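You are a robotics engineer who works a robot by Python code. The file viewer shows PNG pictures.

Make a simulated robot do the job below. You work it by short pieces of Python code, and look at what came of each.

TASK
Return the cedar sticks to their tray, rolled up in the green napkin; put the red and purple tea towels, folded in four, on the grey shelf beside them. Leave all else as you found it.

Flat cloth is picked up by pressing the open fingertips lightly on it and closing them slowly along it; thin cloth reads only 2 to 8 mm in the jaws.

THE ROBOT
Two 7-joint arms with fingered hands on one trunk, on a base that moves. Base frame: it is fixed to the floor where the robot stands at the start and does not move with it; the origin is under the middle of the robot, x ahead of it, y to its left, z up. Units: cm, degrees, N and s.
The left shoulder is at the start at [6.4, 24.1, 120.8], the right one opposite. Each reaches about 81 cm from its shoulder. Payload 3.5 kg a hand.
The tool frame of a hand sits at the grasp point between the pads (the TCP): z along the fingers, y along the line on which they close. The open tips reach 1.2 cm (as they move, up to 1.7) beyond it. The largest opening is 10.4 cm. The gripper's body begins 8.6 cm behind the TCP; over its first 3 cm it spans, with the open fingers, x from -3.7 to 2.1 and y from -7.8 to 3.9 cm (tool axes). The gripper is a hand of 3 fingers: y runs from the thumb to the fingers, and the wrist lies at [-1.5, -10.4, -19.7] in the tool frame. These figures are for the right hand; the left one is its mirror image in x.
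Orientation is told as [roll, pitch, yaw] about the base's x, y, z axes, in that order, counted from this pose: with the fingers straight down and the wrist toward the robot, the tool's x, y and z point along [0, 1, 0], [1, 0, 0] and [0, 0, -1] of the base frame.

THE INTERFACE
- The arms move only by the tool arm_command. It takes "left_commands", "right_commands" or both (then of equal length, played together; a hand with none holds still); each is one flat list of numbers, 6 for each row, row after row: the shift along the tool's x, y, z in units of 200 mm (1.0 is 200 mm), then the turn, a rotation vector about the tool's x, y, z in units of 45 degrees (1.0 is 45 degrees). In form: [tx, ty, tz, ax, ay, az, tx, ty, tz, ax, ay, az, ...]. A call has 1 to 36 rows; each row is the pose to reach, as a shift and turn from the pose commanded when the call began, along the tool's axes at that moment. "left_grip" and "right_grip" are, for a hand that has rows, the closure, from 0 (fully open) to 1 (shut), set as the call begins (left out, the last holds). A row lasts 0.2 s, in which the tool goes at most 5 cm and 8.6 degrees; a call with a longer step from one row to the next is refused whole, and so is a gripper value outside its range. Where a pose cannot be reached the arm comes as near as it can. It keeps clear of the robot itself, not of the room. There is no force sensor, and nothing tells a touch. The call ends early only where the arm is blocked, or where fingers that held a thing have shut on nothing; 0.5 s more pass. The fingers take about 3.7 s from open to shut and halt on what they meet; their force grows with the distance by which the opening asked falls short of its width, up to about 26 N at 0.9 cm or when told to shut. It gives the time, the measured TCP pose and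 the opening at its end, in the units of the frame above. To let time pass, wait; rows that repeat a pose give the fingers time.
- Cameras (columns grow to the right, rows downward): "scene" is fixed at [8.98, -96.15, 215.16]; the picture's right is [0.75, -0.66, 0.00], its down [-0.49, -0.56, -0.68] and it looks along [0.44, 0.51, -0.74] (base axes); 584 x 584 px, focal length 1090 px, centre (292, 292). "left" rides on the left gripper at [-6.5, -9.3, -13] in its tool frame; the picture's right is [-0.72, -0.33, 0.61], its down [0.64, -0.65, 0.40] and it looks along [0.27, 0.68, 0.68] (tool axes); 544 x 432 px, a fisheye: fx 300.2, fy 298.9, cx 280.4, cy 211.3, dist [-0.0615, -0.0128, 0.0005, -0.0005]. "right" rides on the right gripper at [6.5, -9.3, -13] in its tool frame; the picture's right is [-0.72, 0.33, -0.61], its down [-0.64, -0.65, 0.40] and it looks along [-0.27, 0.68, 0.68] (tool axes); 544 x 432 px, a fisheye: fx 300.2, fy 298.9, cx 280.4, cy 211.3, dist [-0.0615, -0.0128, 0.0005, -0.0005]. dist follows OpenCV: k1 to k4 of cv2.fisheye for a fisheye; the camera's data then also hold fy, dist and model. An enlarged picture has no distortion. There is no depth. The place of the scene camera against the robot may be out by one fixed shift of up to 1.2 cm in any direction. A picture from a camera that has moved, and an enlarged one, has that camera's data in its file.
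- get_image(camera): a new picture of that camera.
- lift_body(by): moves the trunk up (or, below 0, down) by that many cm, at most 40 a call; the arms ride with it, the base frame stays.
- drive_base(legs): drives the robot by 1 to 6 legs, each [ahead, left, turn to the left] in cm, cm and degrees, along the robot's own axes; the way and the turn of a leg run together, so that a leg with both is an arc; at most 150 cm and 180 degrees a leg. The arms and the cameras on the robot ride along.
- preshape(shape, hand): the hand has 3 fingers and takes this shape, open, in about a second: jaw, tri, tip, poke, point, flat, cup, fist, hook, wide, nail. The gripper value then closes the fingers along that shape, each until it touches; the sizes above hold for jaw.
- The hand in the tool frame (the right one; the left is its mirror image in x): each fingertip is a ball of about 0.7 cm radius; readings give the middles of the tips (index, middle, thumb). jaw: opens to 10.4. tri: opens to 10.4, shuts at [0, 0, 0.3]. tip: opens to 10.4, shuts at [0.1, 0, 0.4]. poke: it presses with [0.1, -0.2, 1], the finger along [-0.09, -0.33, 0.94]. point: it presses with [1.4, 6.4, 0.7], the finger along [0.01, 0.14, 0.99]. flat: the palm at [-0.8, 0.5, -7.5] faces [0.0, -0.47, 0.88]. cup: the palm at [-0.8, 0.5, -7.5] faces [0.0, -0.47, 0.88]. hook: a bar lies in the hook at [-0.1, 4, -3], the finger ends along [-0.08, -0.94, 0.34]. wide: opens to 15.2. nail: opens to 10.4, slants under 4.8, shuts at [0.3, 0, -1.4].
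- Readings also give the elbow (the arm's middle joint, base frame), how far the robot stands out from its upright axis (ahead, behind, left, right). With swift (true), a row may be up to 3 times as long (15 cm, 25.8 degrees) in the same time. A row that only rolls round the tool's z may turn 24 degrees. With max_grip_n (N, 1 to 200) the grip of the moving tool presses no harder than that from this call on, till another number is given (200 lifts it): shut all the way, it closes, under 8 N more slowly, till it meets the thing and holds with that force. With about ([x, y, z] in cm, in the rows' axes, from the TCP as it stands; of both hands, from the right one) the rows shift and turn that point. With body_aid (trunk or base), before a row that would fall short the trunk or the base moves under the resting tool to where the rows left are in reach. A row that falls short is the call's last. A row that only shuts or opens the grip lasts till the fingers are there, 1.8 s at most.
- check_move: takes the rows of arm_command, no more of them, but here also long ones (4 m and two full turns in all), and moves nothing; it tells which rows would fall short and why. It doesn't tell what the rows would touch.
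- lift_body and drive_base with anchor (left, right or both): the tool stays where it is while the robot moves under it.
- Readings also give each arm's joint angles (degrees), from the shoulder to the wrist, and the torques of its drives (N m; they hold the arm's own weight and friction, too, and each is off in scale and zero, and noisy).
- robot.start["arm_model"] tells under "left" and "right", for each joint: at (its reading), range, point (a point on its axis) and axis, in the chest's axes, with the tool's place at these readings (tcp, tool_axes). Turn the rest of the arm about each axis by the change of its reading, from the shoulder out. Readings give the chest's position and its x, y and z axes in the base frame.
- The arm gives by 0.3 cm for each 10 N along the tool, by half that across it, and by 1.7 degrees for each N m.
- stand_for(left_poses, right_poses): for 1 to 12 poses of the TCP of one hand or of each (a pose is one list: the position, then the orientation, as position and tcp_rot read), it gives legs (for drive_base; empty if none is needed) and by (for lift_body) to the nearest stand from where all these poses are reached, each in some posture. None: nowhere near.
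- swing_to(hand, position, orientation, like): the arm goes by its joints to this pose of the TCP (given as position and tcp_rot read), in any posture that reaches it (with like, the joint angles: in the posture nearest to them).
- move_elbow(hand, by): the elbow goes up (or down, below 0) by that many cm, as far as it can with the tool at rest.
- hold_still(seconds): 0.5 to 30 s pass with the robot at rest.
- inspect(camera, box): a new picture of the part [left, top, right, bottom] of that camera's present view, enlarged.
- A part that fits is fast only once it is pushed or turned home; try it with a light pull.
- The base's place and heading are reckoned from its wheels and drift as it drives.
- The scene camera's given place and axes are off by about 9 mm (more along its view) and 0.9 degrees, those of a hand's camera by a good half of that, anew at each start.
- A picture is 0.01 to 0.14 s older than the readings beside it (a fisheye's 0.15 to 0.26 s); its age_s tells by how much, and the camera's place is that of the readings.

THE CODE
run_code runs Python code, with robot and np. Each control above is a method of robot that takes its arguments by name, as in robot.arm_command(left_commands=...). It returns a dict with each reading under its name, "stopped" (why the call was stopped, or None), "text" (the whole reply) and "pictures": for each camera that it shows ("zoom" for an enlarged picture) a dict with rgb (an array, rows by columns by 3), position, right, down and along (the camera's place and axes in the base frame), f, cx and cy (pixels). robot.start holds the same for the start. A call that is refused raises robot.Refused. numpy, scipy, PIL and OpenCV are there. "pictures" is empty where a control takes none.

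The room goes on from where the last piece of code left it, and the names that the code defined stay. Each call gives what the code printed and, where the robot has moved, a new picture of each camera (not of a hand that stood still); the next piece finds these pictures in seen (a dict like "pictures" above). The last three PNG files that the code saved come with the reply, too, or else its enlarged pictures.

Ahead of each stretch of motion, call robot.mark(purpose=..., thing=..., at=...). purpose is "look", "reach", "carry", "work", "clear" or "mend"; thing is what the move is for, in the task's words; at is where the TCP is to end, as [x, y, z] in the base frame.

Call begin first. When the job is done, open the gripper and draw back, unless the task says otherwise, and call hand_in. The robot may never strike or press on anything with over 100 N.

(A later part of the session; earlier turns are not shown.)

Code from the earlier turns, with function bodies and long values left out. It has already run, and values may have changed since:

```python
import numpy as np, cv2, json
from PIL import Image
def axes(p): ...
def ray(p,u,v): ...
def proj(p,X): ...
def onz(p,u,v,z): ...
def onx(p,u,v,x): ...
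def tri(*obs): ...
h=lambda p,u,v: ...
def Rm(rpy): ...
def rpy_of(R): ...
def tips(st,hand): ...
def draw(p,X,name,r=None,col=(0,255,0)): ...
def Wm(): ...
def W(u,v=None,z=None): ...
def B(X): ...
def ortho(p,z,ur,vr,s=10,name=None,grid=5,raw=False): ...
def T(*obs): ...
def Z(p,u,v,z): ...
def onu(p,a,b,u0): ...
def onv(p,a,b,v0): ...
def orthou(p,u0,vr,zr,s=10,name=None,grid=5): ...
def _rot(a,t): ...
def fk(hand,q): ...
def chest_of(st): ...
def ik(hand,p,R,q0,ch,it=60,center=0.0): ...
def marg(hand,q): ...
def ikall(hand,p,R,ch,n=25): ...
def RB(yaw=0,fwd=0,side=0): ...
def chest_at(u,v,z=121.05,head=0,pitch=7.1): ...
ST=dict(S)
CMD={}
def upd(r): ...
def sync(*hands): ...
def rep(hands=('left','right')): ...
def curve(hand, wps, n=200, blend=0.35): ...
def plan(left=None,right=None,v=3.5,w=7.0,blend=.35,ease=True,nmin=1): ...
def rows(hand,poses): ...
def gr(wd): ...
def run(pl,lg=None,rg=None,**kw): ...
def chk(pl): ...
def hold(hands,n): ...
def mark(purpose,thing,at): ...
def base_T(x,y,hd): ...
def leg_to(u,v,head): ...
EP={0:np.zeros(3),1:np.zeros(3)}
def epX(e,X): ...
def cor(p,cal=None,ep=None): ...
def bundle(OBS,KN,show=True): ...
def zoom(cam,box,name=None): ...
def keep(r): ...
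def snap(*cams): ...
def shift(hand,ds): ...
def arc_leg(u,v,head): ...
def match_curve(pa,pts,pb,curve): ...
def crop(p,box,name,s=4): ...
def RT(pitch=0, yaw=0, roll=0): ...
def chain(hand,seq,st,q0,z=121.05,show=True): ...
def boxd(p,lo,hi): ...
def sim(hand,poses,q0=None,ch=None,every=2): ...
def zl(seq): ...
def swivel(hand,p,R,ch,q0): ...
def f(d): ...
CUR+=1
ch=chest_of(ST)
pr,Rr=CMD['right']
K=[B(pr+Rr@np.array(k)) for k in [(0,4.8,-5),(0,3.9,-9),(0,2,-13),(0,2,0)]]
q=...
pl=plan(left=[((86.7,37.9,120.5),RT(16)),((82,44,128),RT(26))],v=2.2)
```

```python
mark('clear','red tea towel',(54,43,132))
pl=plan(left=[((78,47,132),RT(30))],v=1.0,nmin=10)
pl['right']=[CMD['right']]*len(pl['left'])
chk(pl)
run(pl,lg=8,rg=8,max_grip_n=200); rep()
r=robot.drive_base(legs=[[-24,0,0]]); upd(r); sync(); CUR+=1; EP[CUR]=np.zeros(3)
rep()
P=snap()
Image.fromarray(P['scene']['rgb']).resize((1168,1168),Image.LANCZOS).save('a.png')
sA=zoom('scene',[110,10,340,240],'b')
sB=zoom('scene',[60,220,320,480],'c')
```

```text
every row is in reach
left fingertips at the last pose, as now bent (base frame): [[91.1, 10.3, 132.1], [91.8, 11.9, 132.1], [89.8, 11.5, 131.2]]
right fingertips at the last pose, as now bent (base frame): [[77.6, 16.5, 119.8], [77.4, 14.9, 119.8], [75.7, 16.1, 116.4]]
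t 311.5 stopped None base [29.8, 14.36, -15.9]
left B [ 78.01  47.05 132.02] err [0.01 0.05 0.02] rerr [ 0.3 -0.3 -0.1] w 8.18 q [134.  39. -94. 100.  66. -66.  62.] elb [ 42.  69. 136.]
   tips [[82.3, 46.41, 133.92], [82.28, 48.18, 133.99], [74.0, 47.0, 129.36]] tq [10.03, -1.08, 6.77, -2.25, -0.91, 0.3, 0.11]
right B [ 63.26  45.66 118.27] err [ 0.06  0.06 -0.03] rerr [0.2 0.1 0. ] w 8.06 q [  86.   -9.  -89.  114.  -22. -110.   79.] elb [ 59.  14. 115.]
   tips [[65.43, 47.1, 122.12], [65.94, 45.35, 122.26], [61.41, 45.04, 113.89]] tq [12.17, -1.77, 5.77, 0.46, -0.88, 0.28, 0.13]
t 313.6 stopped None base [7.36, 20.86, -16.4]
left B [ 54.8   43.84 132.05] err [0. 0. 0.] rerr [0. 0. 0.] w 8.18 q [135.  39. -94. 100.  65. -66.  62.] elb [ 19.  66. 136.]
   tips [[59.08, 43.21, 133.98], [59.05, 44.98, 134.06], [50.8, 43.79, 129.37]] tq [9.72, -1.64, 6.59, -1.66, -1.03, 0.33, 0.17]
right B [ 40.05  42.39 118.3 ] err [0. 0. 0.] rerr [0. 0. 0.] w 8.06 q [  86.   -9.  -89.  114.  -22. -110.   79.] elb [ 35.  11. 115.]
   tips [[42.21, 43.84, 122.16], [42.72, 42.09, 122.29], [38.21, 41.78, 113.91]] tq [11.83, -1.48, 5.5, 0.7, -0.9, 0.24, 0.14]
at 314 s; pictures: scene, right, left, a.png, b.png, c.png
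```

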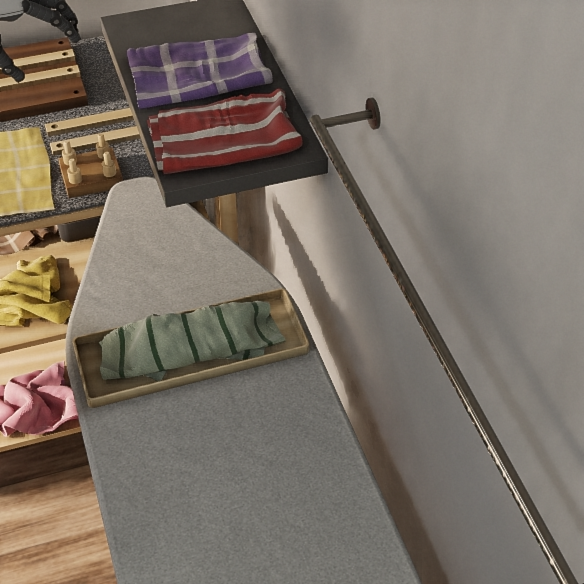

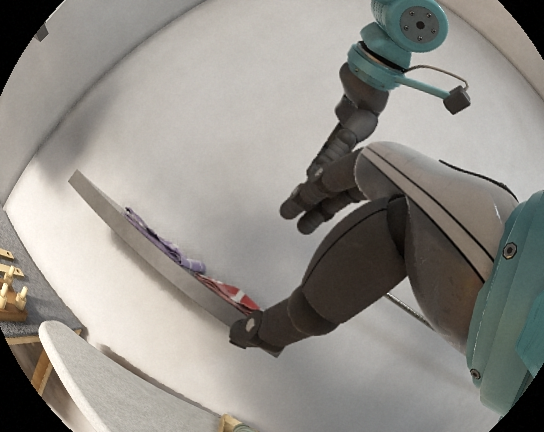

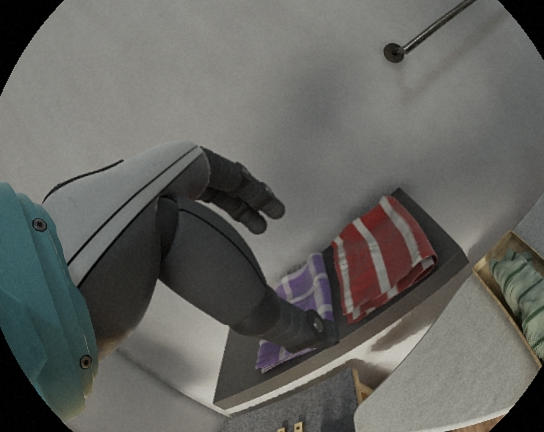

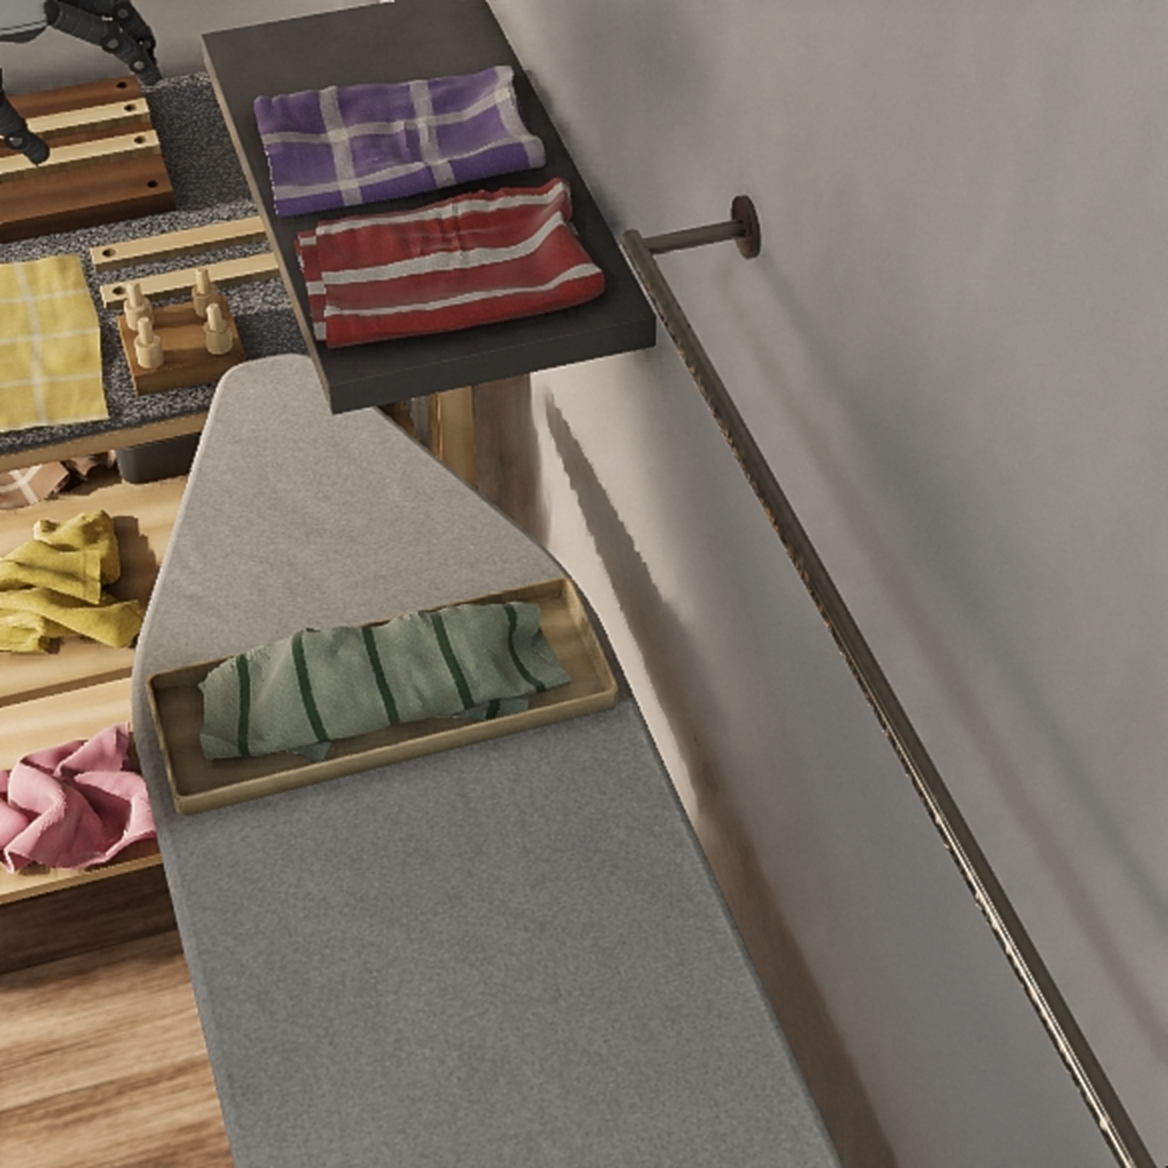

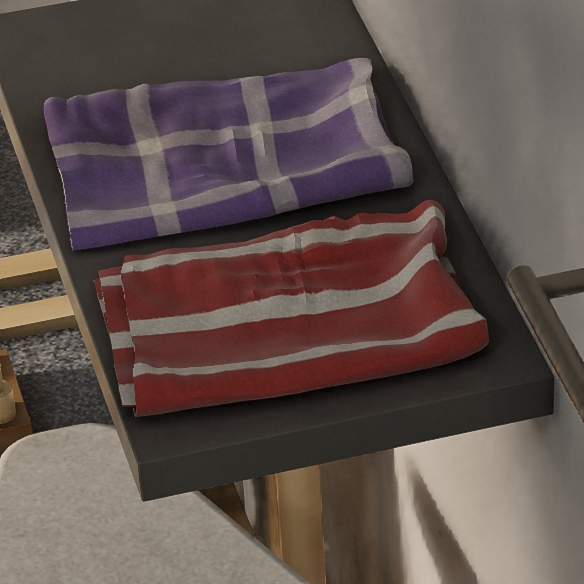

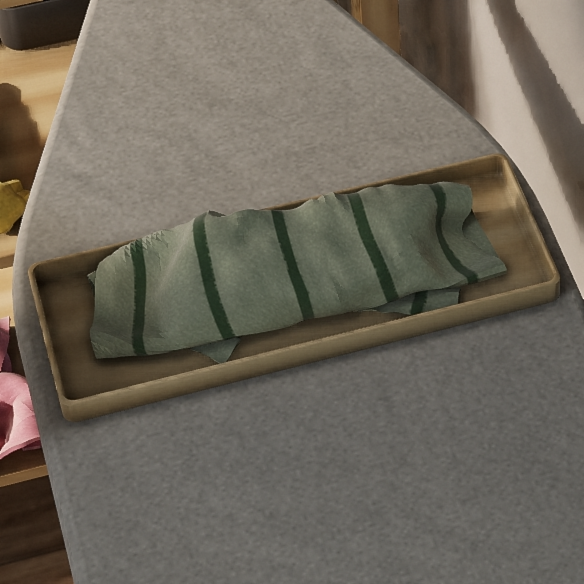

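```python
a0=robot.start['pictures']['scene']['rgb']; a1=P['scene']['rgb']
Image.fromarray(np.hstack([a0,a1])).resize((1752,876),Image.LANCZOS).save('a.png')
lz=zoom('left',[440,210,544,400],'b')
```

```text
at 314 s; pictures: a.png, b.png
```

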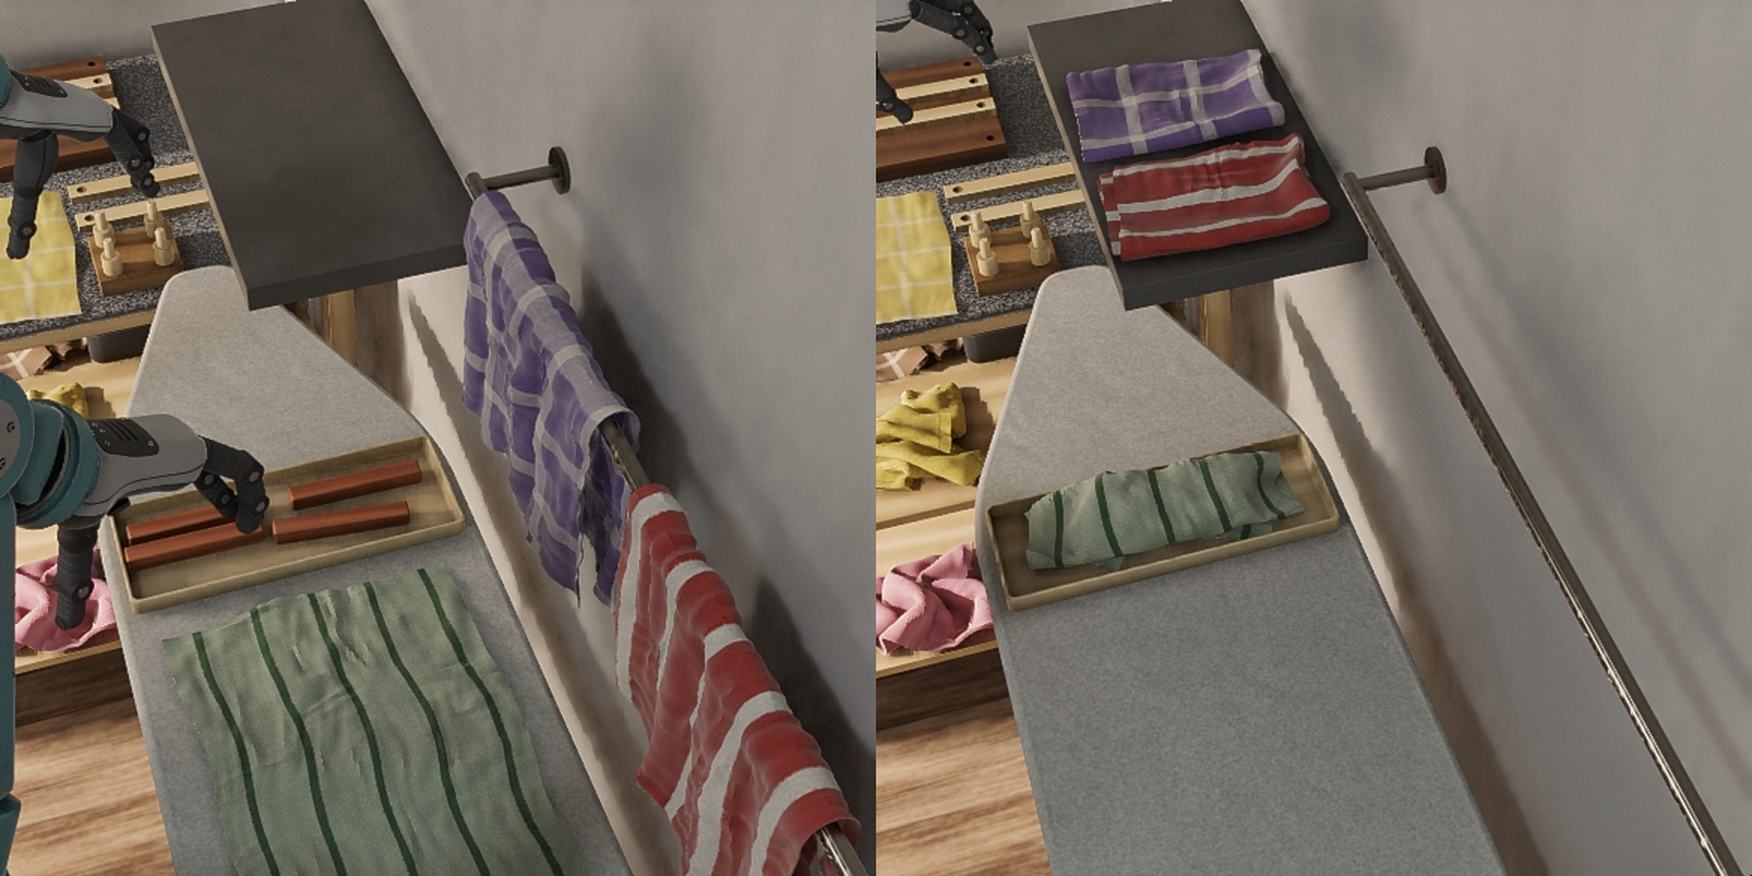

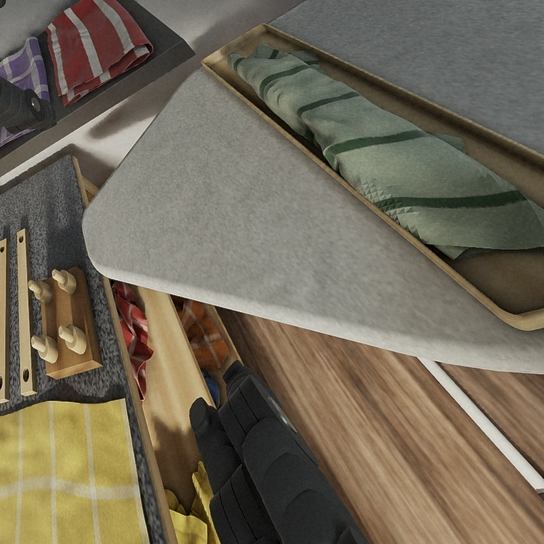

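Request:
hand_in()

```text
Handed in.
```

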